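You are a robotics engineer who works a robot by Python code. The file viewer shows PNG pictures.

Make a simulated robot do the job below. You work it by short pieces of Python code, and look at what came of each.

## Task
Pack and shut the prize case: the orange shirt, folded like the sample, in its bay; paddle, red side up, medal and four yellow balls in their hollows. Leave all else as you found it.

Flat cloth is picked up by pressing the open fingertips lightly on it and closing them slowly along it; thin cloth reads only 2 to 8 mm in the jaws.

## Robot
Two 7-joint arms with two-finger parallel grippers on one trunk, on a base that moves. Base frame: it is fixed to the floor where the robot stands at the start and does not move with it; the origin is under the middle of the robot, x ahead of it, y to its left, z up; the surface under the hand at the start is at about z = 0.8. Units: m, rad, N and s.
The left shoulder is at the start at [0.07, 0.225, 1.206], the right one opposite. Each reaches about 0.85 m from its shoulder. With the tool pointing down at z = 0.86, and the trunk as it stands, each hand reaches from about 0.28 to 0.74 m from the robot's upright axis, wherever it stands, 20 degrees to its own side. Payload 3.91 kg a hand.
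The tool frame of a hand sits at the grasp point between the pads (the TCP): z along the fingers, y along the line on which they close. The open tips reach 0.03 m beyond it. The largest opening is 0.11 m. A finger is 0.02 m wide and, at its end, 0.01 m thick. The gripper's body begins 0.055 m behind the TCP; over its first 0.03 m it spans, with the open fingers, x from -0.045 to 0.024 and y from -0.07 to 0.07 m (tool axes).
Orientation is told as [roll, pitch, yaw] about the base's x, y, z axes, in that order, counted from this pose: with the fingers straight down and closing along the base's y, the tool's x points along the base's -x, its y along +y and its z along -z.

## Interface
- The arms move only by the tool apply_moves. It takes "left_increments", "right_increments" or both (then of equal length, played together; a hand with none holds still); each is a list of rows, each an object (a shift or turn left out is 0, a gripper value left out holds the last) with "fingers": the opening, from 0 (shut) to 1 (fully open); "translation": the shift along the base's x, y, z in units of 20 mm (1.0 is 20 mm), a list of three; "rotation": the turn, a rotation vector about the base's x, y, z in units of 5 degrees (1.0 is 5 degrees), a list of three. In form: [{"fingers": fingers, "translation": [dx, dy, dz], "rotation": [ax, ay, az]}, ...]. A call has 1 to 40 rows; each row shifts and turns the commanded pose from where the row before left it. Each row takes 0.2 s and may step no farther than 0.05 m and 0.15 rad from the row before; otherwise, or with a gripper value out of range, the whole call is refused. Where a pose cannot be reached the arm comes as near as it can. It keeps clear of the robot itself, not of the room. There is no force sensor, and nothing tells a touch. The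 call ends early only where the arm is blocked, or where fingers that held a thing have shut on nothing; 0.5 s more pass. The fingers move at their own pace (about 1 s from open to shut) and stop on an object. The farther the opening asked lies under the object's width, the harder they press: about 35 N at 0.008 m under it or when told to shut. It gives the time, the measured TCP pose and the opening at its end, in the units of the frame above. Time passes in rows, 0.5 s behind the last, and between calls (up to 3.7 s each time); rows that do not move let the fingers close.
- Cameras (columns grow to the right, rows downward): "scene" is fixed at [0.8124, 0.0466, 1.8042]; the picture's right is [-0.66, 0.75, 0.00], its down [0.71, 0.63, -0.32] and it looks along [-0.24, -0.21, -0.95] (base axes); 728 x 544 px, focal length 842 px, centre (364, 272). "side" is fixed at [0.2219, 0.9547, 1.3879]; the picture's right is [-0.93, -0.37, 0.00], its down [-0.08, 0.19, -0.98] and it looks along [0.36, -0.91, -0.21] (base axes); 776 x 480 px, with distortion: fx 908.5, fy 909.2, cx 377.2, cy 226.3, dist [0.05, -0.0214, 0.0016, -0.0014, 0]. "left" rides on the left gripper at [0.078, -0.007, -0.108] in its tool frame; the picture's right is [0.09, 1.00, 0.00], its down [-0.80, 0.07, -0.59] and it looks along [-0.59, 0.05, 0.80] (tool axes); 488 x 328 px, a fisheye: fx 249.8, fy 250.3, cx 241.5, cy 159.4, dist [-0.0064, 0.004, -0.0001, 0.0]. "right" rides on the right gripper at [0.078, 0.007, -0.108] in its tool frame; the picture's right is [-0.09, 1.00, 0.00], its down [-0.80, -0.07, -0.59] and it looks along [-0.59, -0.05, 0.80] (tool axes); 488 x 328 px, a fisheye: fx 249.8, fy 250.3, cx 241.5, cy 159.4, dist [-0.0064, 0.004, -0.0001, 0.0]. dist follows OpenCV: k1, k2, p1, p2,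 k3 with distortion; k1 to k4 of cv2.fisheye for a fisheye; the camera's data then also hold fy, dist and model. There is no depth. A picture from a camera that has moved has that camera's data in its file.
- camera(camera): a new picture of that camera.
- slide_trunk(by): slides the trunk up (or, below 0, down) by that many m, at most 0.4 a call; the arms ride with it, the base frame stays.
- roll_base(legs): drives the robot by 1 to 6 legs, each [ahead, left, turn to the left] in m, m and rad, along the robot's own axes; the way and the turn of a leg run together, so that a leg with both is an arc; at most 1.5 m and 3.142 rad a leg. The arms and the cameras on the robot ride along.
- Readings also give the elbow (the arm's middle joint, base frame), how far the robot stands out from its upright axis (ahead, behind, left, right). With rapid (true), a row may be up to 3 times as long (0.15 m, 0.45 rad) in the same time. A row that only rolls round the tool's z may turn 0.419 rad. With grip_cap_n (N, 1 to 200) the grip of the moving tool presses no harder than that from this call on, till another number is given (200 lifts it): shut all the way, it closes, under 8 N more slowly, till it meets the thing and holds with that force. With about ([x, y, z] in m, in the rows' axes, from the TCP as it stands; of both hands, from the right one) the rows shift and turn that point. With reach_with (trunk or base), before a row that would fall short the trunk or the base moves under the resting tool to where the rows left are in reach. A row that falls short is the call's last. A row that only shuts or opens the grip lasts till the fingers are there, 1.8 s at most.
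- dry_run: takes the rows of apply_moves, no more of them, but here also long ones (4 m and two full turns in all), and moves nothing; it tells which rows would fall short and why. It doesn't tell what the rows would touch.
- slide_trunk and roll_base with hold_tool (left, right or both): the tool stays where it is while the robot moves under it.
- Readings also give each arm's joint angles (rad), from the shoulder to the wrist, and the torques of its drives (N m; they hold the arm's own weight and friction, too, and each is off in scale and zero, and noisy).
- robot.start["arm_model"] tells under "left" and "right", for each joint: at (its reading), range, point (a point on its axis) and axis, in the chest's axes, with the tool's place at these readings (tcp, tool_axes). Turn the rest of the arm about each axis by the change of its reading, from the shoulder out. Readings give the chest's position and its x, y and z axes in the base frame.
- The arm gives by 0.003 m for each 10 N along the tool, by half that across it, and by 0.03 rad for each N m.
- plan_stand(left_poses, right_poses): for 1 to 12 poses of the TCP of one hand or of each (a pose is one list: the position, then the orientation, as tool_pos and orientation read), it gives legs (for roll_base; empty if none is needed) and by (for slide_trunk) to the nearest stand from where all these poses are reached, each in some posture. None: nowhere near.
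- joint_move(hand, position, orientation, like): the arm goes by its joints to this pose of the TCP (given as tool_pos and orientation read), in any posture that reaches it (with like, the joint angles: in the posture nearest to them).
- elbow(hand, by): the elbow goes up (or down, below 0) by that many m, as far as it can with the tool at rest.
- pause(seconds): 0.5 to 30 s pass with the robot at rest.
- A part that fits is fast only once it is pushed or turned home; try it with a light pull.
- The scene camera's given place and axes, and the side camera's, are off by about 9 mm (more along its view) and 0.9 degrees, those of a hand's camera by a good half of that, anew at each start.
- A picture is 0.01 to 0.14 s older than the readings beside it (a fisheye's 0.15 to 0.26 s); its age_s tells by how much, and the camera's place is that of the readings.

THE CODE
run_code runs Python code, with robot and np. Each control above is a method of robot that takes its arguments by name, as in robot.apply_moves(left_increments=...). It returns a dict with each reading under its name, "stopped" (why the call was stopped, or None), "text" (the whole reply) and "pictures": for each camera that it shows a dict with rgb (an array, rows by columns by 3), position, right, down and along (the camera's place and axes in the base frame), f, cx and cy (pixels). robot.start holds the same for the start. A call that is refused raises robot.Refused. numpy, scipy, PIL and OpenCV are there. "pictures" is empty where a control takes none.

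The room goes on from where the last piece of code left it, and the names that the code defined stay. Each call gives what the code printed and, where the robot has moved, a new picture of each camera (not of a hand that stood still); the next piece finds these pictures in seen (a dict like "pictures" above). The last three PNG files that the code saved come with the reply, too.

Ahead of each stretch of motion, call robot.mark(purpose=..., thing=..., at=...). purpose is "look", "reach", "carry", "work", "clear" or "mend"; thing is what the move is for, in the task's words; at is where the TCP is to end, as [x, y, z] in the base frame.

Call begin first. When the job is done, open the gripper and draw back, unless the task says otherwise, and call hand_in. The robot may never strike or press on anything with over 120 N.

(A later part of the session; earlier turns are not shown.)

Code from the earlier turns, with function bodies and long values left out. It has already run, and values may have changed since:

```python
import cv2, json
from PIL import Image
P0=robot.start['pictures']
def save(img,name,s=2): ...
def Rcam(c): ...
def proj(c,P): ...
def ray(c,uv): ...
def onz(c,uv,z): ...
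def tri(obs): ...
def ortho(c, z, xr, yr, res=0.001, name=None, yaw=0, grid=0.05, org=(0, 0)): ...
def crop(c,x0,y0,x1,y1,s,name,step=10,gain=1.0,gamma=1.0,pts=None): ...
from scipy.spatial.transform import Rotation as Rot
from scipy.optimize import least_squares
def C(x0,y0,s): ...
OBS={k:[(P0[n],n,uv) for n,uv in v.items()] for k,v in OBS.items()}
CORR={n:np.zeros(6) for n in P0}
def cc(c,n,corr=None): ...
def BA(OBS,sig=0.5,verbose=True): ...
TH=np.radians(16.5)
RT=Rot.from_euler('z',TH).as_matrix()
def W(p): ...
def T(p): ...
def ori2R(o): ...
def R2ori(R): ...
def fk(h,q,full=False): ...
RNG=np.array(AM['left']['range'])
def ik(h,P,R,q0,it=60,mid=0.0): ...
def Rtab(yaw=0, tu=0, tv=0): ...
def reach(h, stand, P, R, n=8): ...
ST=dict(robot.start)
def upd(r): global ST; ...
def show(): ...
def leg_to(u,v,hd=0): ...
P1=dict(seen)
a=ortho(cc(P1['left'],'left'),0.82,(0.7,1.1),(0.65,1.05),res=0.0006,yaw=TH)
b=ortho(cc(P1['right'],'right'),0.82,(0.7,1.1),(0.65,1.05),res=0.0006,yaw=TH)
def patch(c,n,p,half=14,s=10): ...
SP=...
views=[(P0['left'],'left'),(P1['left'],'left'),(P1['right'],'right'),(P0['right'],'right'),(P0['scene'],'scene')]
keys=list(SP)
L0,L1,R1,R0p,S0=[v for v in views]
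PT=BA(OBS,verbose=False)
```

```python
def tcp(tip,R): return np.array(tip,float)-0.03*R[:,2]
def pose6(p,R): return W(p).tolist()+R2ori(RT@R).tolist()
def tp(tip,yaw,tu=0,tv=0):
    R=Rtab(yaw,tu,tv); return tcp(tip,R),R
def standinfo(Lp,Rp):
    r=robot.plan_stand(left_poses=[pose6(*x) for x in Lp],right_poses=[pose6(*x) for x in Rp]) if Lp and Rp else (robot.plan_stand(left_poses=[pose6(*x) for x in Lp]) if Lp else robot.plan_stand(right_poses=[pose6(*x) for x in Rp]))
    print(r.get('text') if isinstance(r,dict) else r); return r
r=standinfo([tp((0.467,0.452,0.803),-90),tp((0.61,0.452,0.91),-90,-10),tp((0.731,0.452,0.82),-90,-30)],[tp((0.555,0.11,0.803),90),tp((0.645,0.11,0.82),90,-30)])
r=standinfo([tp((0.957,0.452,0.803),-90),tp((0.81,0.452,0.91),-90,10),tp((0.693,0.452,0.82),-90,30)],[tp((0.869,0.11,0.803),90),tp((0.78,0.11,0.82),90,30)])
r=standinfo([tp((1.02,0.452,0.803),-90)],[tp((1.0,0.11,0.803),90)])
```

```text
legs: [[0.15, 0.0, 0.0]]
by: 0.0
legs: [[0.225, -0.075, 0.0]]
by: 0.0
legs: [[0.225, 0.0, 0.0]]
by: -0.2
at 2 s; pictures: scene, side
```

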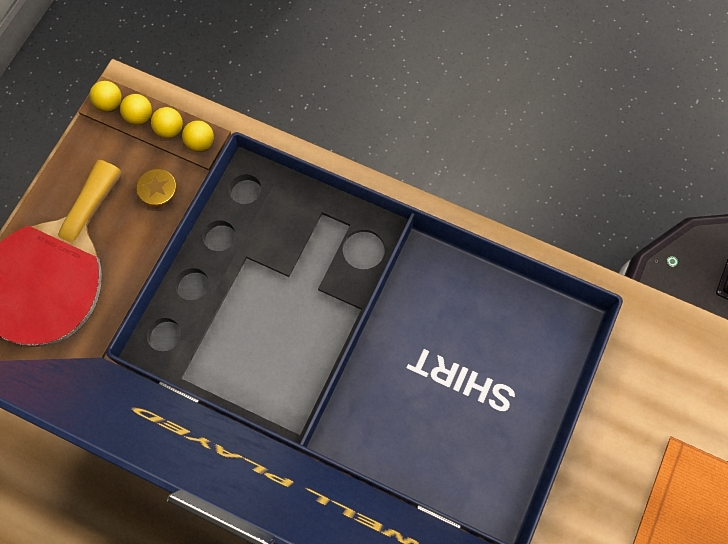

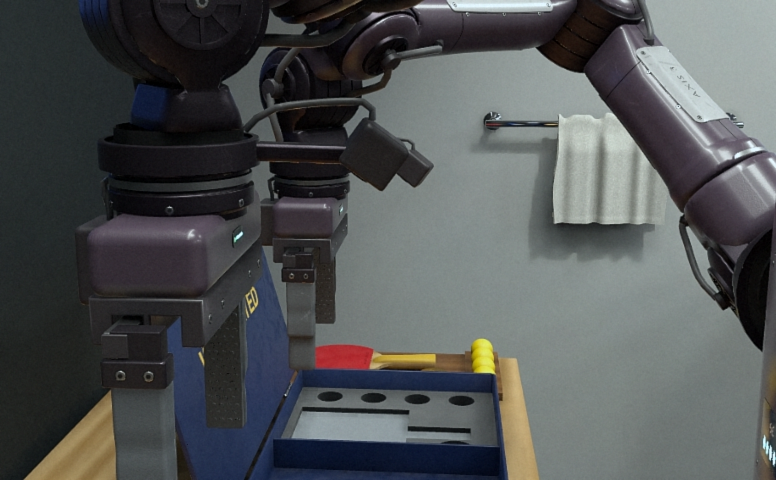

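```python
def tochest(stand,P,R):
    Rs=Rot.from_euler('z',stand[2],degrees=True).as_matrix()
    return Rs.T@(np.array(P)-[stand[0],stand[1],stand[3]])-[0.004,0,0], Rs.T@R
def margin(q): return np.min(np.minimum(q-RNG[:,0],RNG[:,1]-q))
def ikm(h,P,R,q0,n=25):
    # IK, then slide along the self-motion to get away from limits
    q,e=ik(h,P,R,q0)
    cost=lambda q:np.sum(1/(q-RNG[:,0]+.05)+1/(RNG[:,1]-q+.05))
    for _ in range(n):
        if e>1e-3: break
        p,r,pts,axs=fk(h,q,True); J=np.vstack([np.cross(axs,p-pts).T,0.2*axs.T]); nv=np.linalg.svd(J)[2][-1]
        best=None
        for s in (0.08,-0.08):
            q2,e2=ik(h,P,R,np.clip(q+s*nv,RNG[:,0]+.02,RNG[:,1]-.02),10)
            if e2<1e-3 and cost(q2)<cost(q)-1e-3: best=(q2,e2)
        if best is None: break
        q,e=best
    return q,e
def track(h,stand,poses,q0,verbose=True):
    q=np.array(q0); out=[]
    for P,R in poses:
        q,e=ikm(h,*tochest(stand,P,R),q); pts=fk(h,q,True)[2]
        out.append(q)
        if verbose: print('  ',h,np.round(P,3),'err %.3f'%e,np.round(q,2),'m %.2f'%margin(q),'elb',np.round(pts[3]+[stand[0],stand[1],stand[3]],2))
    return out
qL=ST['left_joint angles']; qB1=[2.5,0.5,-2.2,1.7,-1.3,0.8,2.0]
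for stand in [(0.13,0.32,0,1.206),(0.19,0.32,0,1.206),(0.25,0.32,0,1.206)]:
    print(stand)
    track('left',stand,[tp((0.5,0.452,1.0),-45),tp((0.467,0.452,0.803),-90),tp((0.61,0.452,0.91),-90,-10),tp((0.731,0.452,0.82),-90,-25)],qL)
    track('right',stand,[tp((0.555,0.11,1.0),45),tp((0.555,0.11,0.803),90),tp((0.645,0.11,0.82),90,-30)],qB1)
for stand in [(0.28,0.32,0,1.206),(0.32,0.32,0,1.206),(0.30,0.32,0,1.13)]:
    print(stand)
    track('left',stand,[tp((0.75,0.452,0.9),-90),tp((0.957,0.452,0.803),-90),tp((0.81,0.452,0.91),-90,10),tp((0.693,0.452,0.82),-90,30)],qL)
    track('right',stand,[tp((0.7,0.11,0.9),90),tp((0.869,0.11,0.803),90),tp((0.78,0.11,0.82),90,30)],qB1)
```

```text
(0.13, 0.32, 0, 1.206)
   left [0.5   0.452 1.03 ] err 0.000 [ 2.34  0.64 -2.1   2.23 -1.18  0.46  2.3 ] m 0.29 elb [0.38 0.71 1.38]
   left [0.467 0.452 0.833] err 0.000 [ 1.65  0.64 -2.09  2.14 -1.14 -0.19  1.44] m 0.33 elb [0.45 0.71 1.22]
   left [0.615 0.452 0.94 ] err 0.000 [ 2.    0.37 -2.24  1.59 -1.14  0.55  1.15] m 0.32 elb [0.46 0.64 1.32]
   left [0.744 0.452 0.847] err 0.056 [ 1.48 -0.17 -2.55  0.33 -1.43  1.15  0.48] m 0.02 elb [0.49 0.48 1.16]
   right [0.555 0.11  1.03 ] err 0.000 [ 2.38  0.76 -2.27  2.06 -1.23  0.45  1.95] m 0.23 elb [ 0.36 -0.1   1.36]
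   right [0.555 0.11  0.833] err 0.000 [ 1.68  0.8  -2.1   1.89 -1.12 -0.06  1.05] m 0.34 elb [ 0.42 -0.11  1.22]
   right [0.66  0.11  0.846] err 0.007 [ 1.57  0.05 -2.55  0.66 -1.45  1.03  0.41] m 0.02 elb [0.5  0.09 1.19]
(0.19, 0.32, 0, 1.206)
   left [0.5   0.452 1.03 ] err 0.000 [ 2.33  0.72 -1.97  2.44 -1.22  0.46  2.47] m 0.08 elb [0.43 0.73 1.37]
   left [0.467 0.452 0.833] err 0.000 [ 1.64  0.63 -2.13  2.32 -1.14 -0.29  1.6 ] m 0.20 elb [0.51 0.71 1.21]
   left [0.615 0.452 0.94 ] err 0.000 [ 2.02  0.49 -2.18  1.85 -1.16  0.45  1.28] m 0.31 elb [0.5  0.67 1.32]
   left [0.744 0.452 0.847] err 0.012 [ 1.59 -0.08 -2.55  0.65 -1.29  1.06  0.67] m 0.02 elb [0.55 0.51 1.2 ]
   right [0.555 0.11  1.03 ] err 0.000 [ 2.45  0.89 -2.24  2.29 -1.28  0.43  2.07] m 0.19 elb [ 0.39 -0.13  1.35]
   right [0.555 0.11  0.833] err 0.000 [ 1.66  0.91 -2.09  2.1  -1.15 -0.17  1.13] m 0.31 elb [ 0.45 -0.13  1.21]
   right [0.66  0.11  0.846] err 0.000 [ 1.72  0.28 -2.41  1.17 -1.28  0.83  0.73] m 0.15 elb [0.55 0.02 1.24]
(0.25, 0.32, 0, 1.206)
   left [0.5   0.452 1.03 ] err 0.026 [ 2.05  0.7  -1.63  2.49 -1.45  0.51  2.59] m 0.02 elb [0.53 0.72 1.32]
   left [0.467 0.452 0.833] err 0.000 [ 1.53  0.61 -2.1   2.45 -1.23 -0.44  1.77] m 0.06 elb [0.57 0.7  1.19]
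   left [0.615 0.452 0.94 ] err 0.000 [ 2.07  0.57 -2.17  2.09 -1.12  0.39  1.44] m 0.34 elb [0.55 0.69 1.32]
   left [0.744 0.452 0.847] err 0.000 [ 1.69  0.14 -2.34  1.1  -1.23  0.8   0.88] m 0.23 elb [0.61 0.57 1.23]
   right [0.555 0.11  1.03 ] err 0.002 [ 2.32  1.05 -1.98  2.49 -1.45  0.43  2.17] m 0.02 elb [ 0.44 -0.16  1.31]
   right [0.555 0.11  0.833] err 0.000 [ 1.62  1.01 -2.1   2.29 -1.18 -0.29  1.22] m 0.23 elb [ 0.49 -0.15  1.21]
   right [0.66  0.11  0.846] err 0.000 [ 1.76  0.47 -2.33  1.5  -1.24  0.65  0.9 ] m 0.23 elb [ 0.59 -0.03  1.25]
(0.28, 0.32, 0, 1.206)
   left [0.75  0.452 0.93 ] err 0.000 [ 1.98  0.5  -2.15  1.8  -1.13  0.27  1.26] m 0.34 elb [0.6  0.67 1.31]
   left [0.957 0.452 0.833] err 0.015 [ 1.51 -0.11 -2.55  0.42 -0.93  0.82  0.86] m 0.02 elb [0.64 0.5  1.17]
   left [0.805 0.452 0.94 ] err 0.000 [ 1.94  0.5  -2.1   1.71 -1.12  0.12  1.19] m 0.35 elb [0.6  0.67 1.3 ]
   left [0.678 0.452 0.846] err 0.000 [ 1.5   0.71 -2.    2.22 -1.13 -0.84  1.41] m 0.30 elb [0.58 0.73 1.18]
   right [0.7  0.11 0.93] err 0.000 [ 2.04  0.82 -2.2   2.04 -1.19  0.17  1.16] m 0.28 elb [ 0.54 -0.11  1.3 ]
   right [0.869 0.11  0.833] err 0.000 [ 1.62  0.41 -2.12  1.11 -1.11  0.28  0.75] m 0.36 elb [ 0.63 -0.01  1.21]
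   right [0.765 0.11  0.846] err 0.000 [ 1.11  1.03 -1.49  2.01 -0.97 -0.73  0.72] m 0.50 elb [ 0.5  -0.15  1.13]
(0.32, 0.32, 0, 1.206)
   left [0.75  0.452 0.93 ] err 0.000 [ 1.99  0.57 -2.12  1.96 -1.15  0.21  1.34] m 0.32 elb [0.63 0.69 1.3 ]
   left [0.957 0.452 0.833] err 0.000 [ 1.54  0.02 -2.23  0.62 -1.12  0.51  0.72] m 0.33 elb [0.69 0.54 1.19]
   left [0.805 0.452 0.94 ] err 0.000 [ 1.99  0.55 -2.13  1.89 -1.11  0.08  1.3 ] m 0.36 elb [0.63 0.69 1.31]
   left [0.678 0.452 0.846] err 0.000 [ 1.59  0.61 -2.14  2.32 -1.17 -0.87  1.65] m 0.19 elb [0.64 0.7  1.2 ]
   right [0.7  0.11 0.93] err 0.000 [ 2.06  0.89 -2.19  2.19 -1.21  0.12  1.23] m 0.25 elb [ 0.57 -0.13  1.29]
   right [0.869 0.11  0.833] err 0.000 [ 1.65  0.53 -2.09  1.34 -1.11  0.17  0.83] m 0.35 elb [ 0.65 -0.04  1.22]
   right [0.765 0.11  0.846] err 0.000 [ 0.98  1.1  -1.39  2.14 -0.99 -0.81  0.74] m 0.37 elb [ 0.51 -0.16  1.12]
(0.3, 0.32, 0, 1.13)
   left [0.75  0.452 0.93 ] err 0.000 [ 2.23  0.51 -2.19  1.92 -1.14  0.45  1.33] m 0.33 elb [0.58 0.68 1.29]
   left [0.957 0.452 0.833] err 0.000 [ 1.66 -0.04 -2.34  0.54 -1.2   0.7   0.68] m 0.22 elb [0.66 0.52 1.15]
   left [0.805 0.452 0.94 ] err 0.000 [ 2.19  0.51 -2.15  1.83 -1.14  0.29  1.27] m 0.33 elb [0.59 0.68 1.28]
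   left [0.678 0.452 0.846] err 0.000 [ 1.93  0.59 -2.14  2.42 -1.21 -0.57  1.76] m 0.09 elb [0.61 0.7  1.21]
   right [0.7  0.11 0.93] err 0.000 [ 2.32  0.84 -2.23  2.16 -1.25  0.36  1.21] m 0.22 elb [ 0.53 -0.12  1.27]
   right [0.869 0.11  0.833] err 0.000 [ 1.85  0.49 -2.18  1.34 -1.16  0.34  0.85] m 0.31 elb [ 0.63 -0.03  1.19]
   right [0.765 0.11  0.846] err 0.000 [ 1.68  1.05 -1.89  2.2  -1.11 -0.55  1.05] m 0.31 elb [ 0.53 -0.16  1.14]
at 2 s; pictures: none, as the robot has not moved
```

```python
CMD={}; FING={'left':1.0,'right':1.0}
def meas(h): return T(ST[h+'_tool_pos']), RT.T@ori2R(ST[h+'_orientation'])
def sync(hs=('left','right')):
    for h in hs: CMD[h]=meas(h)
def stand():
    b=ST['robot x, y, heading']; p=T([b[0],b[1],0]); return (p[0],p[1],np.degrees(b[2]-TH),ST['chest position'][2])
P,R=tp((0.475,0.11,0.97),90)
q=track('right',stand(),[(P,R)],qB1)[0]
robot.mark(purpose='reach',thing='orange shirt, near hem corner',at=W([0.555,0.11,0.833]).tolist())
p6=pose6(P,R)
try:
    r=upd(robot.joint_move(hand='right',position=p6[:3],orientation=p6[3:],like=q.tolist())); show()
    r=upd(robot.roll_base(legs=[leg_to(0.21,0.32)])); show()
except robot.Refused as e: print('refused',e)
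sync()
```

```text
right [0.475 0.11  1.   ] err 0.000 [ 2.4   0.93 -2.26  2.37 -1.25  0.33  1.33] m 0.14 elb [ 0.33 -0.14  1.34]
left T pos [0.5999 0.468  1.216 ] ori [0.  0.2 0.3] gap 0.11 q [2.698, 0.325, -2.318, 1.609, -1.349, 1.021, 2.552] elb [0.33 0.63 1.46]
right T pos [0.4753 0.1104 0.9996] ori [ 0.3 -0.1 90.2] gap 0.11 q [2.34, 0.962, -2.183, 2.377, -1.304, 0.321, 1.33] elb [ 0.34 -0.14  1.33]
base [0.1306 0.3197] 0.34 chest z 1.2065 t 9.1
left T pos [0.6787 0.4647 1.2161] ori [ 0.   0.2 -0.1] gap 0.11 q [2.7, 0.325, -2.318, 1.611, -1.351, 1.021, 2.553] elb [0.41 0.63 1.46]
right T pos [0.551  0.1079 0.9999] ori [ 0.3 -0.1 89.7] gap 0.11 q [2.342, 0.963, -2.183, 2.381, -1.306, 0.323, 1.33] elb [ 0.42 -0.14  1.33]
base [0.207  0.3192] -0.17 chest z 1.2065 t 10.8
at 11 s; pictures: scene, right, left, side
```

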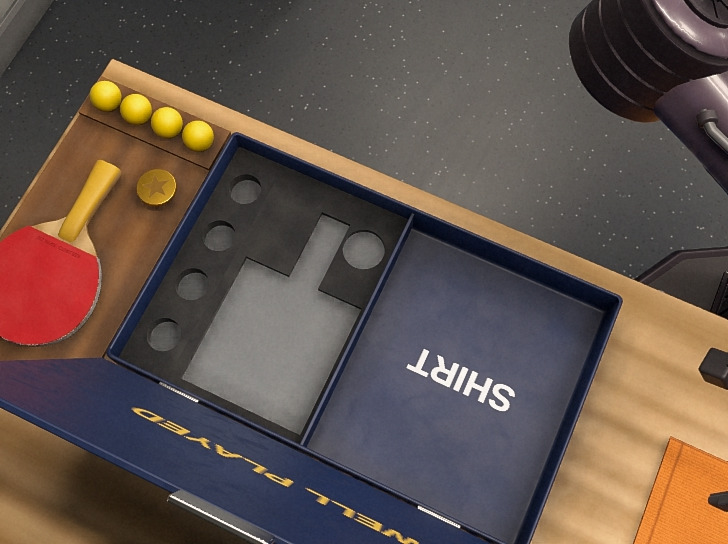

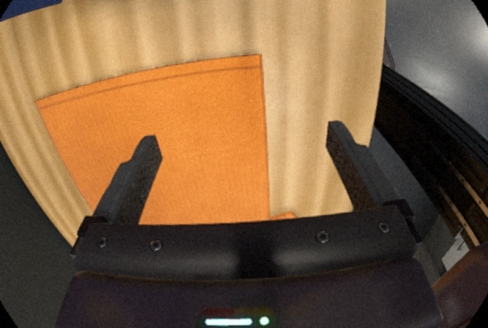

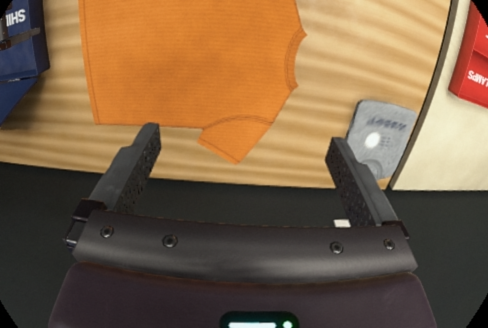

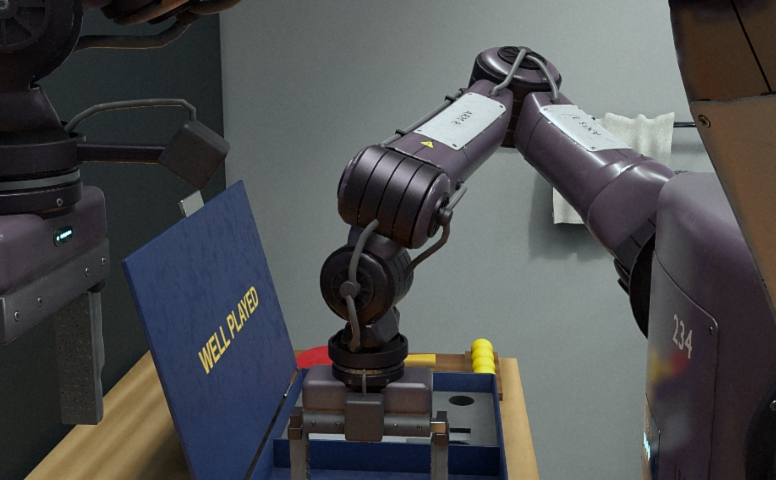

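```python
P2=dict(seen)
from scipy.spatial.transform import Slerp
from scipy.interpolate import PchipInterpolator
def ease(n):
    t=np.arange(1,n+1)/n; return 0.5*t+0.5*(3*t*t-2*t**3)
def spline(poses,n,f0=None,f1=None,knots=None,es=True):
    # poses: list of (P,R) incl. the start; gives n (P,R,f)
    Ps=np.array([p[0] for p in poses]); Rs=Rot.from_matrix([p[1] for p in poses])
    if knots is None:
        d=np.linalg.norm(np.diff(Ps,axis=0),axis=1)+0.25*(Rs[1:]*Rs[:-1].inv()).magnitude()+1e-6
        knots=np.concatenate([[0],np.cumsum(d)])
    knots=np.array(knots,float)/knots[-1]
    s=np.clip(ease(n) if es else np.arange(1,n+1)/n,0,1)
    PP=PchipInterpolator(knots,Ps)(s); RR=Slerp(knots,Rs)(s).as_matrix()
    return [(PP[i],RR[i],None if f1 is None else f1) for i in range(n)]
def torows(start,path):
    P,R=start; rows=[]
    for p,r,f in path:
        row={'translation':(W(p-P)/0.02).tolist(),'rotation':(W(Rot.from_matrix(r@R.T).as_rotvec())/np.radians(5)).tolist()}
        if f is not None: row['fingers']=float(np.clip(f,0,1))
        rows.append(row); P,R=p,r
    return rows
def mk(L,R):
    n=max(len(L or []),len(R or [])); kw={}
    for h,p in (('left',L),('right',R)):
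        if p:
            p=list(p)+[(p[-1][0],p[-1][1],None)]*(n-len(p)); kw[h+'_increments']=torows(CMD[h],p)
    return kw
def maxstep(kw): return {h:(round(max(np.linalg.norm(r['translation']) for r in v)*0.02,3),round(max(np.linalg.norm(r['rotation']) for r in v)*np.radians(5),3),len(v)) for h,v in kw.items()}
def dry(L=None,R=None):
    r=robot.dry_run(**mk(L,R)); print(r['text']); return r
def go(L=None,R=None,quiet=False,**k):
    r=upd(robot.apply_moves(**mk(L,R),**k))
    for h,p in (('left',L),('right',R)):
        if p:
            CMD[h]=(p[-1][0],p[-1][1]); m=meas(h)
            if not quiet: print(h,'at',np.round(m[0],4),'err mm',np.round((m[0]-CMD[h][0])*1000,1),'deg',np.round(np.degrees(Rot.from_matrix(m[1]@CMD[h][1].T).as_rotvec()),1),'gap',ST[h+'_finger_gap'],'q',ST[h+'_joint angles'],'tq',ST[h+'_joint torques'])
    return r
def G(w): return w/0.11
def foldpath(yaw,ug,uc,v,z0,z1,tilt,n,peak=0.85,allow=0.006,v1=None):
    sg=np.sign(uc-ug); L=abs(uc-ug); ue=2*uc-ug-sg*allow; out=[]
    for s in ease(n):
        a=np.pi*s; x=0.5*s+0.5*(1-np.cos(a))/2
        hgt=peak*L*(0.6*np.sin(a)+0.4*(1-abs(2*s-1)))
        z=z0+(z1-z0)*min(1,s*1.3)**1.5+hgt
        out.append((*tp((ug+(ue-ug)*x,v if v1 is None else v+(v1-v)*x,z),yaw,-sg*tilt*max(0,(s-0.15)/0.85)),None))
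    return out
LA=spline([CMD['left'],tp((0.50,0.452,0.95),-70),tp((0.467,0.452,0.825),-90)],16,f1=G(0.04))
RA=spline([CMD['right'],tp((0.555,0.11,0.825),90)],16,f1=G(0.036))
LF=foldpath(-90,0.487,0.612,0.452,0.803,0.82,23,14); RF=foldpath(90,0.573,0.612,0.11,0.803,0.82,30,14)
print(maxstep(mk(LA+LF,RA+RF)))
dry(LA+LF,RA+RF)
ortho(cc(P2['left'],'left'),0.82,(0.7,1.1),(0.65,1.05),res=0.0005,yaw=TH,name='a.png')
ortho(cc(P2['right'],'right'),0.804,(0.35,0.95),(0.0,0.5),res=0.0006,yaw=TH,name='b.png');
```

```text
{'left_increments': (np.float64(0.033), np.float64(0.129), 30), 'right_increments': (np.float64(0.027), np.float64(0.055), 30)}
every row is in reach
at 11 s; pictures: scene, side, a.png, b.png
```

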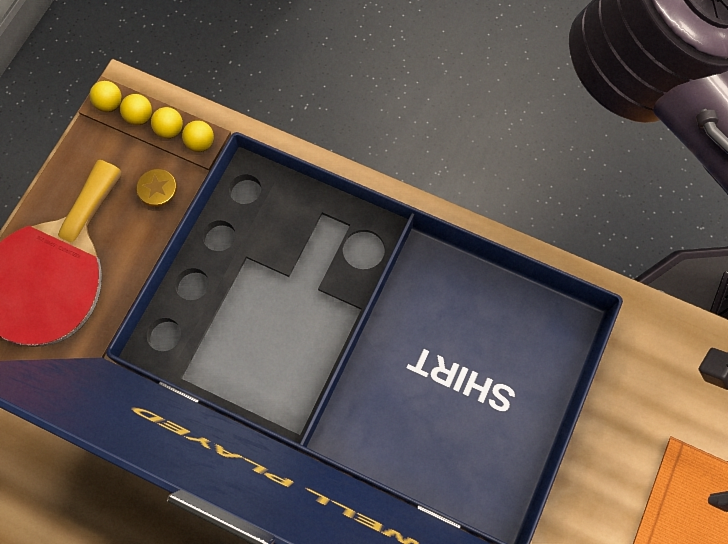

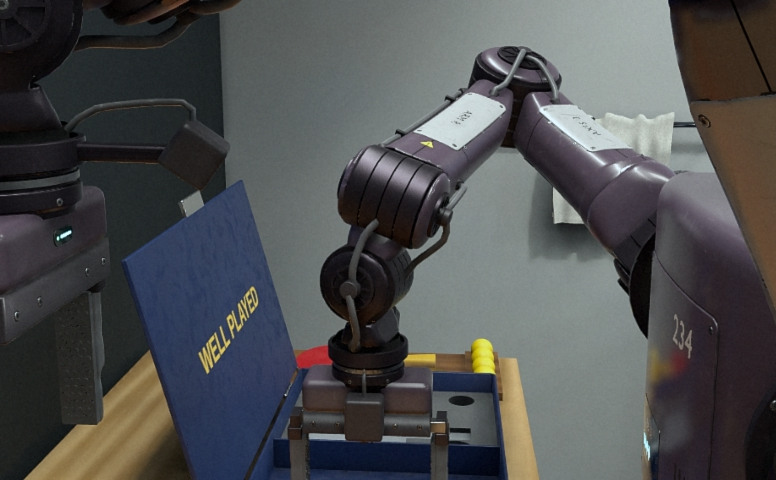

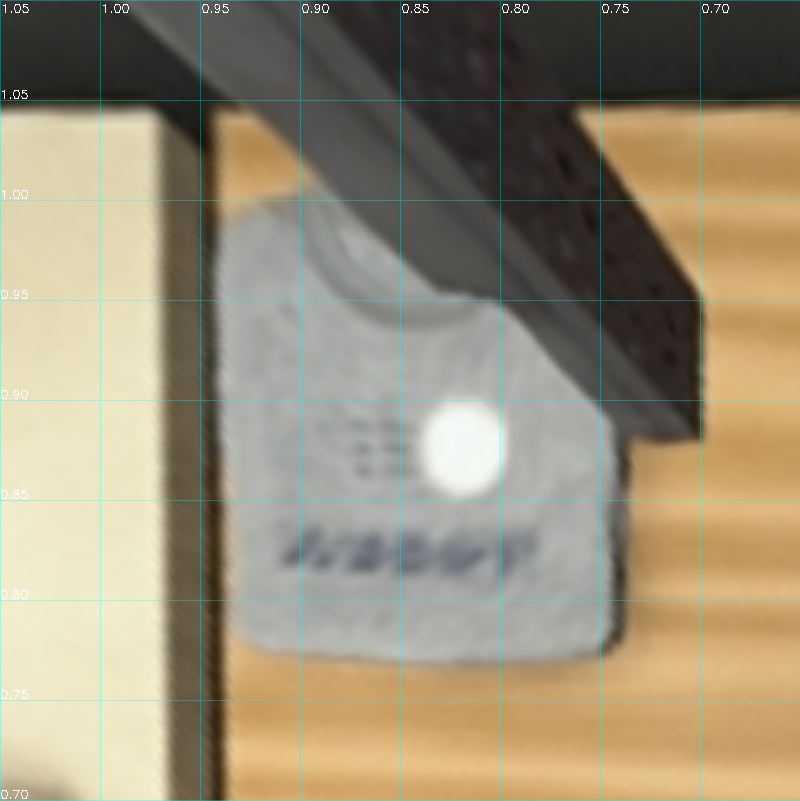

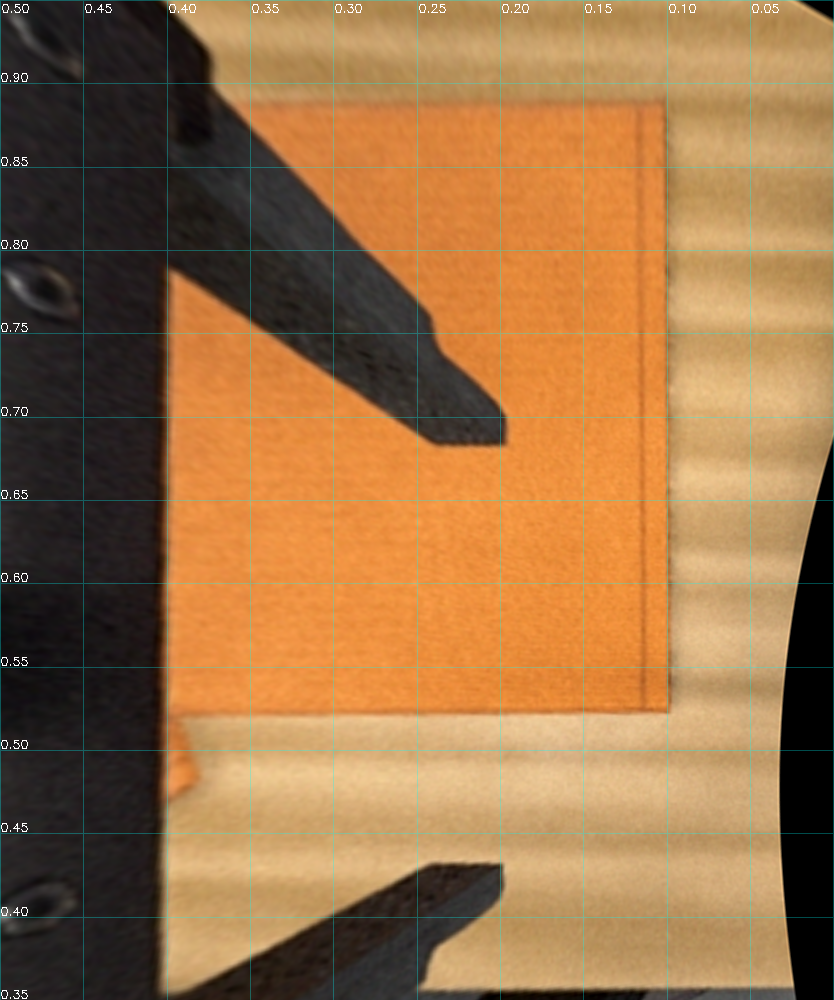

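```python
NOM={'left':(np.array([0.078,-0.007,-0.108])),'right':np.array([0.078,0.007,-0.108])}
def toolpose(state,h): return np.array(state[h+'_tool_pos']), ori2R(state[h+'_orientation'])
ST2=dict(ST)
for h in ('left','right'):
    for s,Pp in ((robot.start,P0),(ST2,P2)):
        p,R=toolpose(s,h); print(h,np.round(R.T@(Pp[h]['position']-p),4),np.round(R.T@Pp[h]['along'],4),np.round(R.T@Pp[h]['right'],4))
ims=[]
for h in ('left','right'):
    p,R=toolpose(ST2,h); c=cc(P2[h],h)
    pts=[p+R@np.array([x,y,0.03]) for x in (0.01,-0.01) for y in (-0.065,-0.055,0.055,0.065)]
    uv=proj(c,np.array(pts)); print(np.round(uv,1).tolist())
    ims.append(np.hstack([crop(P2[h],115,110,185,180,10,None,pts=uv,gamma=0.6),crop(P2[h],305,110,375,180,10,None,pts=uv,gamma=0.6)]))
Image.fromarray(np.vstack(ims)).save('a.png')
Image.fromarray(np.hstack([crop(P2['right'],245,40,275,70,20,None,step=5),crop(P2['right'],22,85,52,115,20,None,step=5)])).save('b.png')
```

```text
left [ 0.0781 -0.0066 -0.1085] [-0.5923  0.0538  0.8039] [ 0.0884  0.9961 -0.0015]
left [ 0.078  -0.0064 -0.1087] [-0.5923  0.0527  0.804 ] [ 0.0886  0.9961 -0.    ]
right [ 0.0777  0.0071 -0.1082] [-0.5916 -0.052   0.8046] [-8.810e-02  9.961e-01 -4.000e-04]
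right [ 0.0774  0.0068 -0.1082] [-0.5924 -0.052   0.8038] [-8.760e-02  9.961e-01 -1.000e-04]
[[145.8, 111.3], [160.5, 111.9], [332.2, 125.4], [345.6, 127.1], [149.0, 138.1], [162.9, 138.9], [324.4, 150.7], [337.3, 151.8]]
[[139.0, 125.7], [152.6, 124.0], [324.4, 110.0], [339.0, 109.5], [147.3, 150.6], [160.3, 149.4], [321.9, 137.1], [335.7, 136.3]]
at 11 s; pictures: a.png, b.png
```

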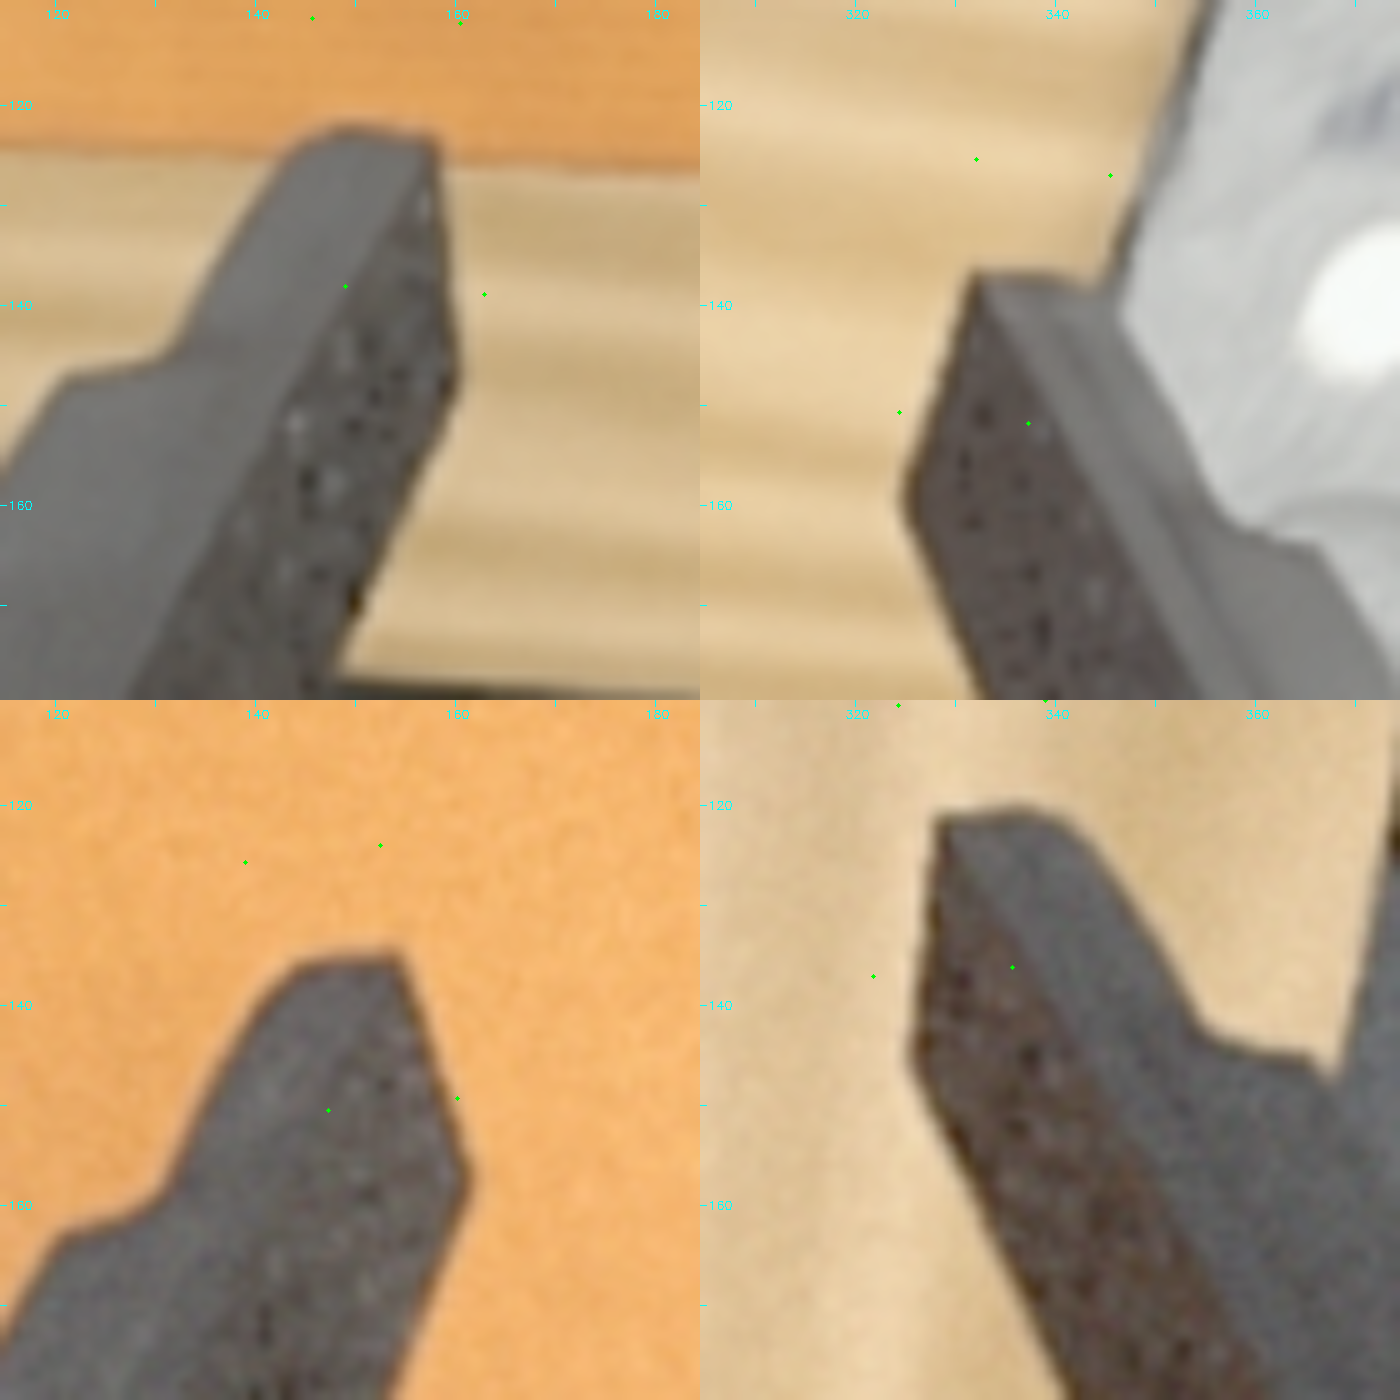

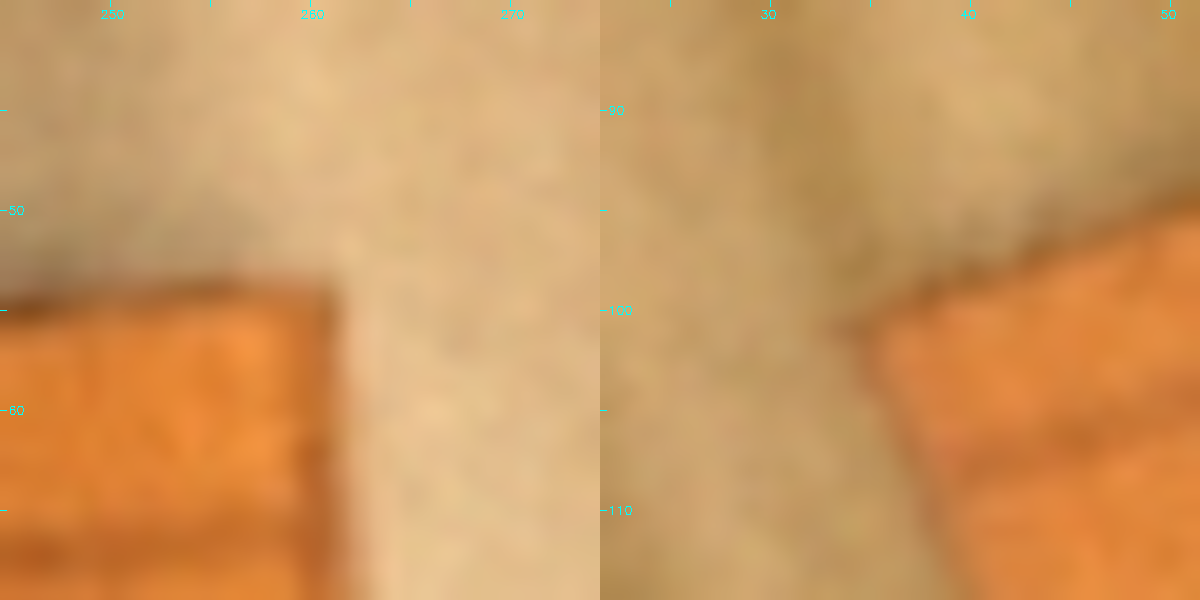

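```python
KNOWN=[]
for h,uvs in (('left',[(158.2,123.0),(160.7,148.0),(331.8,136.5),(324.5,159.0)]),('right',[(154.7,134.3),(162.0,157.3),(328.1,121.1),(325.5,145.0)])):
    p,R=toolpose(ST2,h)
    for uv,(x,y) in zip(uvs,[(0.009,-0.055),(-0.009,-0.055),(0.009,0.055),(-0.009,0.055)]):
        KNOWN.append((P2[h],h,uv,p+R@np.array([x,y,0.0295])))
OBS['hem1'].append((P2['right'],'right',(261.5,53.4))); OBS['hem2'].append((P2['right'],'right',(33.4,100.8)))
def BA(OBS,sig=0.5,verbose=True):
    names=list(CORR); keys=list(OBS)
    x0=np.concatenate([CORR[n] for n in names]+[tri([(cc(c,n),uv) for c,n,uv in OBS[k]])[0] for k in keys])
    pri={'scene':(0.006,0.009),'side':(0.006,0.009),'left':(0.004,0.006),'right':(0.004,0.006)}
    def f(x):
        co={n:x[6*i:6*i+6] for i,n in enumerate(names)}; r=[]; cache={}
        def cam(c,n):
            if id(c) not in cache: cache[id(c)]=cc(c,n,co)
            return cache[id(c)]
        for j,k in enumerate(keys):
            p=x[24+3*j:27+3*j]
            for c,n,uv in OBS[k]: r+=list((proj(cam(c,n),p)-uv)/sig)
        for c,n,uv,p in KNOWN: r+=list((proj(cam(c,n),p)-uv)/0.8)
        for n in names: r+=list(co[n][:3]/pri[n][0])+list(co[n][3:]/pri[n][1])
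        return np.array(r)
    s=least_squares(f,x0,loss='soft_l1',f_scale=2,x_scale=0.01,max_nfev=30)
    for i,n in enumerate(names): CORR[n]=s.x[6*i:6*i+6]; print(n,np.round(CORR[n],4))
    PT={k:s.x[24+3*j:27+3*j] for j,k in enumerate(keys)}
    if verbose:
        for k in keys: print(k,np.round(T(PT[k]),4),[np.round(proj(cc(c,n),PT[k])-uv,1).tolist() for c,n,uv in OBS[k]])
        print([np.round(proj(cc(c,n),p)-uv,1).tolist() for c,n,uv,p in KNOWN])
    return PT
PT=BA(OBS)
print(T(onz(cc(*L0),(431.8,0.2),0.804)),T(onz(cc(*L0),(401.3,24.8),0.804)))
```

```text
scene [ 0.0027  0.0035  0.0027 -0.0063  0.0015 -0.0057]
right [-0.0014 -0.0054  0.0009  0.009   0.0087  0.0034]
left [-0.0026 -0.0064  0.0016  0.0101 -0.0032  0.0025]
side [ 0.0064 -0.0089  0.     -0.0059  0.0014  0.0018]
ball1 [ 0.4273 -0.588   0.8288] [[-0.1, -0.1], [0.2, 0.1], [0.1, -0.1]]
ball2 [ 0.4272 -0.6344  0.828 ] [[0.0, 0.0], [-0.0, 0.0]]
ball3 [ 0.4275 -0.6797  0.8279] [[-0.1, -0.1], [0.3, -0.0]]
ball4 [ 0.4274 -0.7263  0.8256] [[-0.1, 0.1], [0.1, -0.4], [-0.0, -0.2]]
h1 [ 0.4647 -0.5003  0.8206] [[0.2, 0.3], [-0.4, 0.2], [-0.1, -0.2], [0.0, -0.0]]
h2 [ 0.5343 -0.4999  0.8205] [[-0.1, -0.0], [0.3, 0.2], [0.0, -0.3], [0.1, 0.0]]
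h3 [ 0.604  -0.5002  0.8199] [[0.0, -0.1], [0.0, 0.5], [-0.1, -0.1], [0.0, 0.2]]
h4 [ 0.6733 -0.5001  0.8197] [[0.1, -0.0], [-0.2, 0.6], [0.1, 0.4], [0.2, 0.3]]
hm [ 0.4735 -0.3312  0.8185] [[0.0, 0.0], [-0.0, 0.0]]
p1 [ 0.5449 -0.4566  0.8205] [[0.3, 0.4], [-0.4, 0.1], [-0.6, 0.1], [0.1, 0.0]]
p2 [ 0.5434 -0.3988  0.8206] [[-0.3, -0.2], [0.5, -0.4], [0.3, 0.5], [0.2, -0.0]]
p3 [ 0.4521 -0.3986  0.821 ] [[0.2, 0.2], [-0.4, -0.2], [-0.1, 0.3], [-0.0, -0.0]]
p4 [ 0.4516 -0.3603  0.8194] [[-0.0, 0.0], [0.0, 0.1], [-0.1, -0.2]]
p5 [ 0.544  -0.3589  0.8204] [[-0.2, -0.3], [0.4, 0.1], [0.3, -0.0], [0.0, 0.1]]
p6 [ 0.711  -0.4554  0.8203] [[-0.2, -0.2], [0.4, -0.2], [0.1, 0.3], [0.1, 0.1]]
tabc [ 0.3625 -0.7637  0.7955] [[0.0, 0.1], [-0.4, -0.5], [-0.4, -0.1]]
hem1 [0.5243 0.0913 0.8035] [[-0.1, 0.1], [0.1, -0.0], [0.1, -0.3], [0.0, -0.2], [0.0, -0.6], [-1.1, 0.1]]
hem2 [0.8832 0.0932 0.8045] [[0.6, 0.4], [-0.5, 0.1], [0.5, 0.2], [-0.0, 0.0], [0.4, -0.7]]
cNL [ 0.4107 -0.0254  0.8524] [[0.3, 0.6], [0.1, -0.0], [-1.8, -0.4]]
cNR [ 0.4134 -0.5383  0.8514] [[0.2, -0.1], [-0.3, -0.3], [-0.6, -0.2], [-1.2, 0.2]]
cFR [ 0.726  -0.5376  0.8513] [[-0.2, 0.1], [0.1, 0.4], [0.5, 0.4], [1.0, 0.2]]
cFL [ 0.7211 -0.0245  0.8568] [[0.0, -0.2], [-0.0, 0.2]]
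hinge1 [ 0.7288 -0.4412  0.8564] [[0.2, 0.1], [-0.6, 0.2]]
hinge2 [ 0.7276 -0.1213  0.8575] [[0.1, 0.1], [-0.3, -0.1]]
T [ 0.5835 -0.2229  0.8044] [[-0.6, -0.2], [0.9, -0.0], [0.4, -0.3]]
lidL [ 0.8144 -0.0227  1.1636] [[-0.2, -0.6], [-0.1, -0.3]]
lidR [ 0.8091 -0.5253  1.1639] [[0.3, -1.2], [-0.1, -0.5]]
col1 [0.6452 0.5893 0.8049] [[-0.0, 0.1], [0.0, 0.0], [0.0, -0.1]]
col2 [0.758  0.5887 0.805 ] [[0.0, 0.2], [0.1, -0.4], [-0.1, 0.2]]
slF [0.9821 0.4674 0.8056] [[-0.0, -0.0], [-0.0, 0.0]]
slF2 [0.9185 0.3687 0.8077] [[-0.0, 0.3], [0.1, -0.3]]
[[0.4, 0.3], [0.4, -0.5], [-0.2, 0.0], [-0.1, 0.1], [0.3, 0.5], [0.0, 0.2], [-0.1, -0.1], [-0.1, 0.1]]
[0.42232393 0.46529469 0.804     ] [0.48621552 0.36819372 0.804     ]
at 11 s; pictures: none, as the robot has not moved
```

```python
robot.mark(purpose='reach',thing='orange shirt, near sleeve and hem corner',at=W([0.46,0.452,0.833]).tolist())
LA=spline([CMD['left'],tp((0.50,0.452,0.95),-70),tp((0.460,0.452,0.815),-90)],16,f1=G(0.04))
RA=spline([CMD['right'],tp((0.547,0.112,0.815),90)],16,f1=G(0.036))
r=go(LA,RA)
P3=r['pictures']
```

```text
left at [0.4588 0.4526 0.8458] err mm [-1.2  0.6  0.8] deg [ 0.   0.4 -0. ] gap 0.0401 q [1.728, 0.595, -2.192, 2.424, -1.105, -0.295, 1.717] tq [11.54, 0.21, 4.3, 2.36, -0.33, 0.28, 0.11]
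right at [0.5472 0.1127 0.8438] err mm [ 0.2  0.7 -1.2] deg [ 0.   0.  -0.2] gap 0.0357 q [1.77, 0.915, -2.196, 2.22, -1.119, -0.178, 1.229] tq [11.02, -1.68, 6.48, 0.85, 0.0, -0.01, 0.08]
at 15 s; pictures: scene, right, left, side
```

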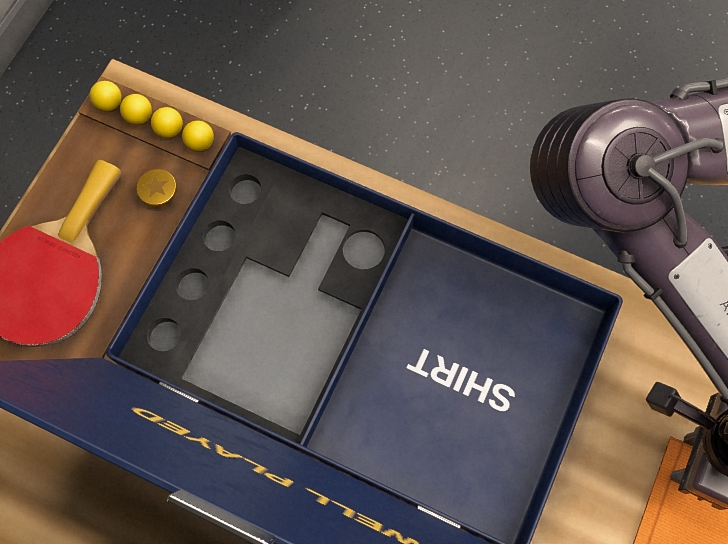

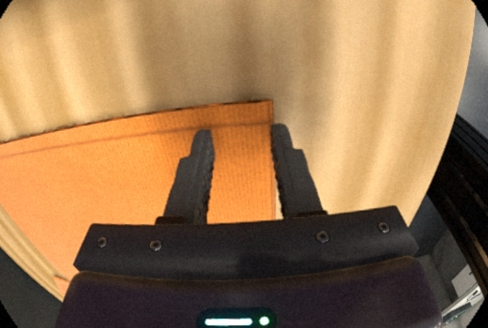

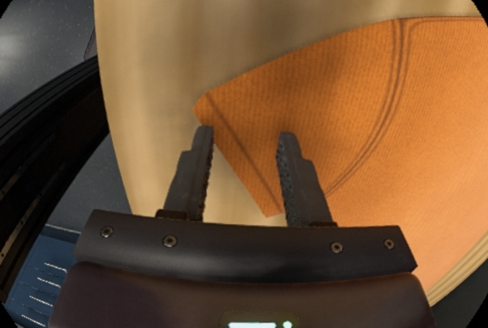

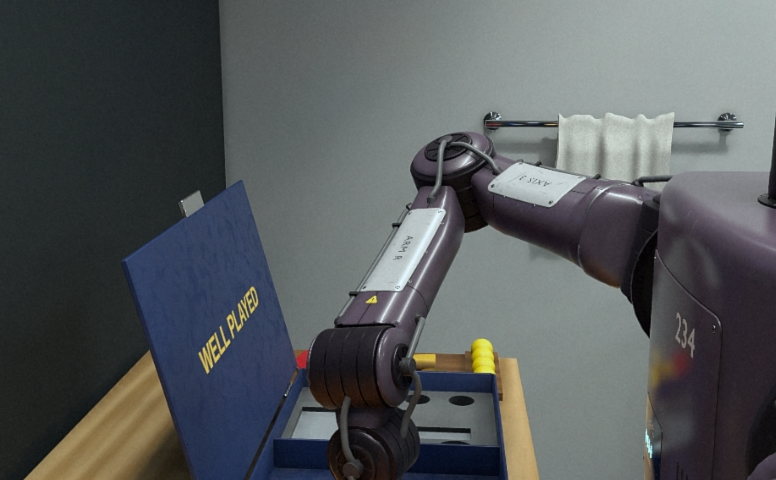

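```python
ST3=dict(ST)
a=np.hstack([crop(P3['right'],250,85,290,125,15,None,step=5),crop(P3['left'],180,85,220,125,15,None,step=5)])
Image.fromarray(a).save('a.png')
a=ortho(cc(P3['right'],'right'),0.803,(0.48,0.66),(0.05,0.23),res=0.0003,yaw=TH,grid=0.01)
b=ortho(cc(P3['left'],'left'),0.803,(0.40,0.58),(0.35,0.55),res=0.0003,yaw=TH,grid=0.01)
Image.fromarray(np.hstack([b[:600],a[:600]])).save('b.png')
```

```text
Traceback (most recent call last):
  File "code18", line 3, in <module>
    a=np.hstack([crop(P3['right'],250,85,290,125,15,None,step=5),crop(P3['left'],180,85,220,125,15,None,step=5)])
                      ~~^^^^^^^^^
KeyError: 'right'
at 15 s; pictures: none, as the robot has not moved
```

```python
P3=dict(seen)
a=np.hstack([crop(P3['right'],250,85,290,125,15,None,step=5),crop(P3['left'],180,85,220,125,15,None,step=5)])
Image.fromarray(a).save('a.png')
a=ortho(cc(P3['right'],'right'),0.803,(0.48,0.66),(0.05,0.23),res=0.0003,yaw=TH,grid=0.02)
b=ortho(cc(P3['left'],'left'),0.803,(0.40,0.58),(0.35,0.55),res=0.0003,yaw=TH,grid=0.02)
Image.fromarray(np.hstack([b[:600],a[:600]])).save('b.png')
```

```text
at 15 s; pictures: a.png, b.png
```

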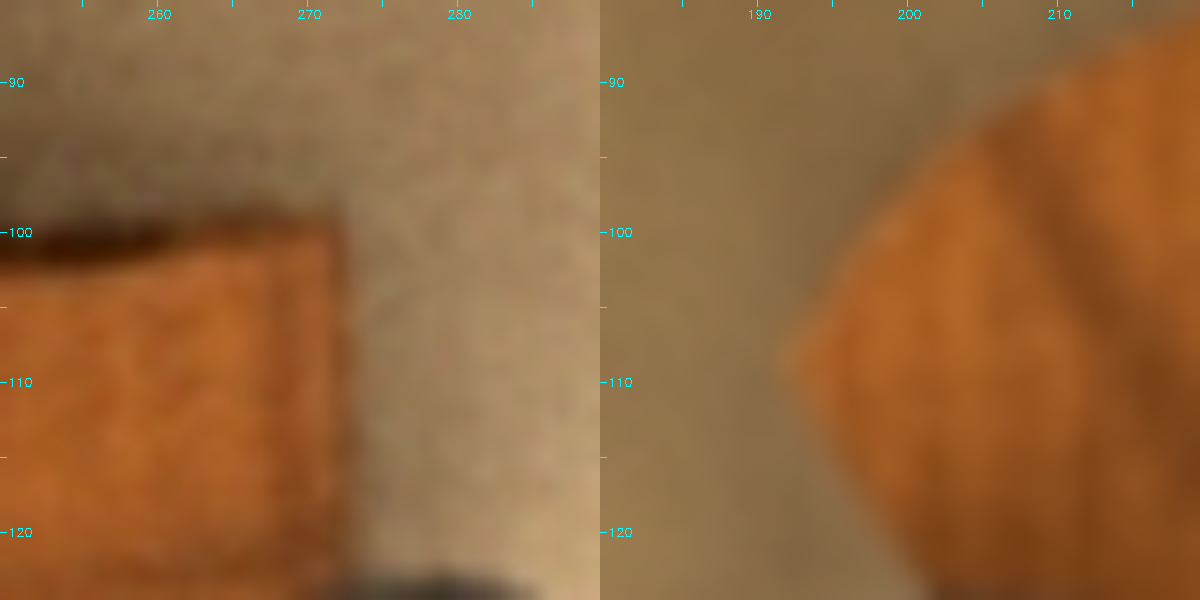

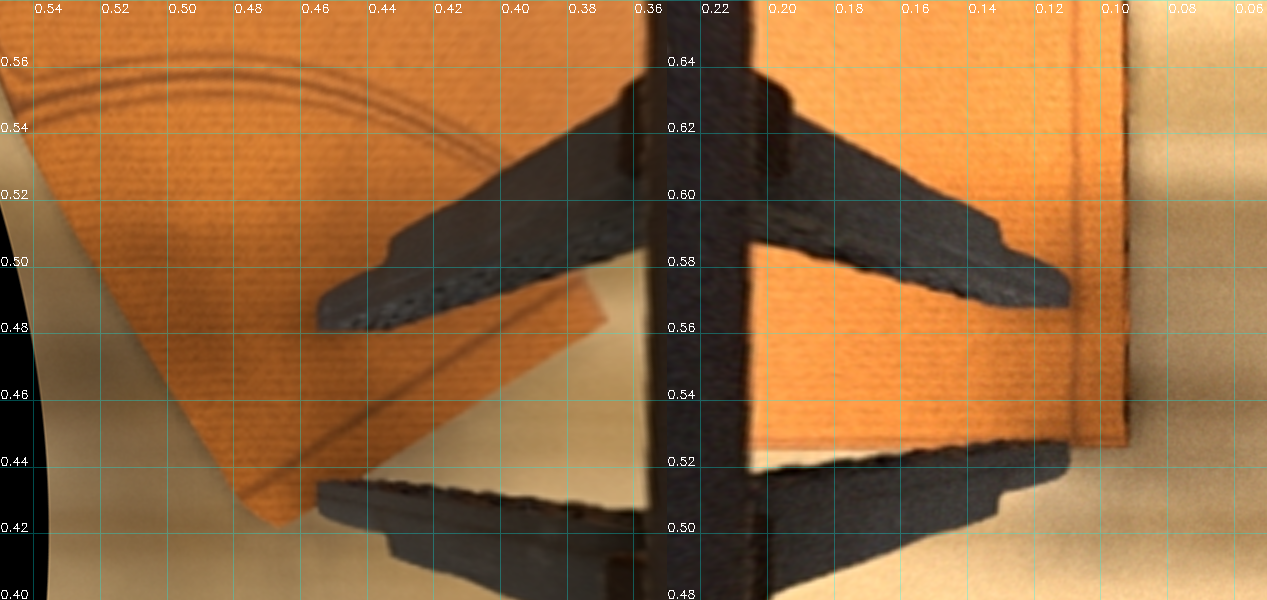

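```python
OBS['hem1'].append((P3['right'],'right',(272.3,98.7)))
OBS['slN']=[(*L0,(431.8,0.2)),(P3['left'],'left',(191.3,108.0))]
sync()
LA=spline([CMD['left'],tp((0.461,0.454,0.8015),-90)],4)
RA=spline([CMD['right'],tp((0.549,0.112,0.8015),90)],4)
r=go(LA,RA)
```

```text
left at [0.4608 0.4538 0.8329] err mm [-0.2 -0.2  1.4] deg [-0.3 -0.2 -0. ] gap 0.0401 q [1.679, 0.609, -2.197, 2.396, -1.098, -0.346, 1.677] tq [10.24, 0.28, 3.87, 1.52, -0.54, 0.09, 0.04]
right at [0.5488 0.1117 0.8328] err mm [-0.2 -0.3  1.3] deg [0.  0.  0.3] gap 0.0355 q [1.691, 0.929, -2.142, 2.189, -1.134, -0.209, 1.185] tq [11.19, -1.13, 6.36, 0.68, -0.08, -0.11, 0.02]
at 16 s; pictures: scene, right, left, side
```

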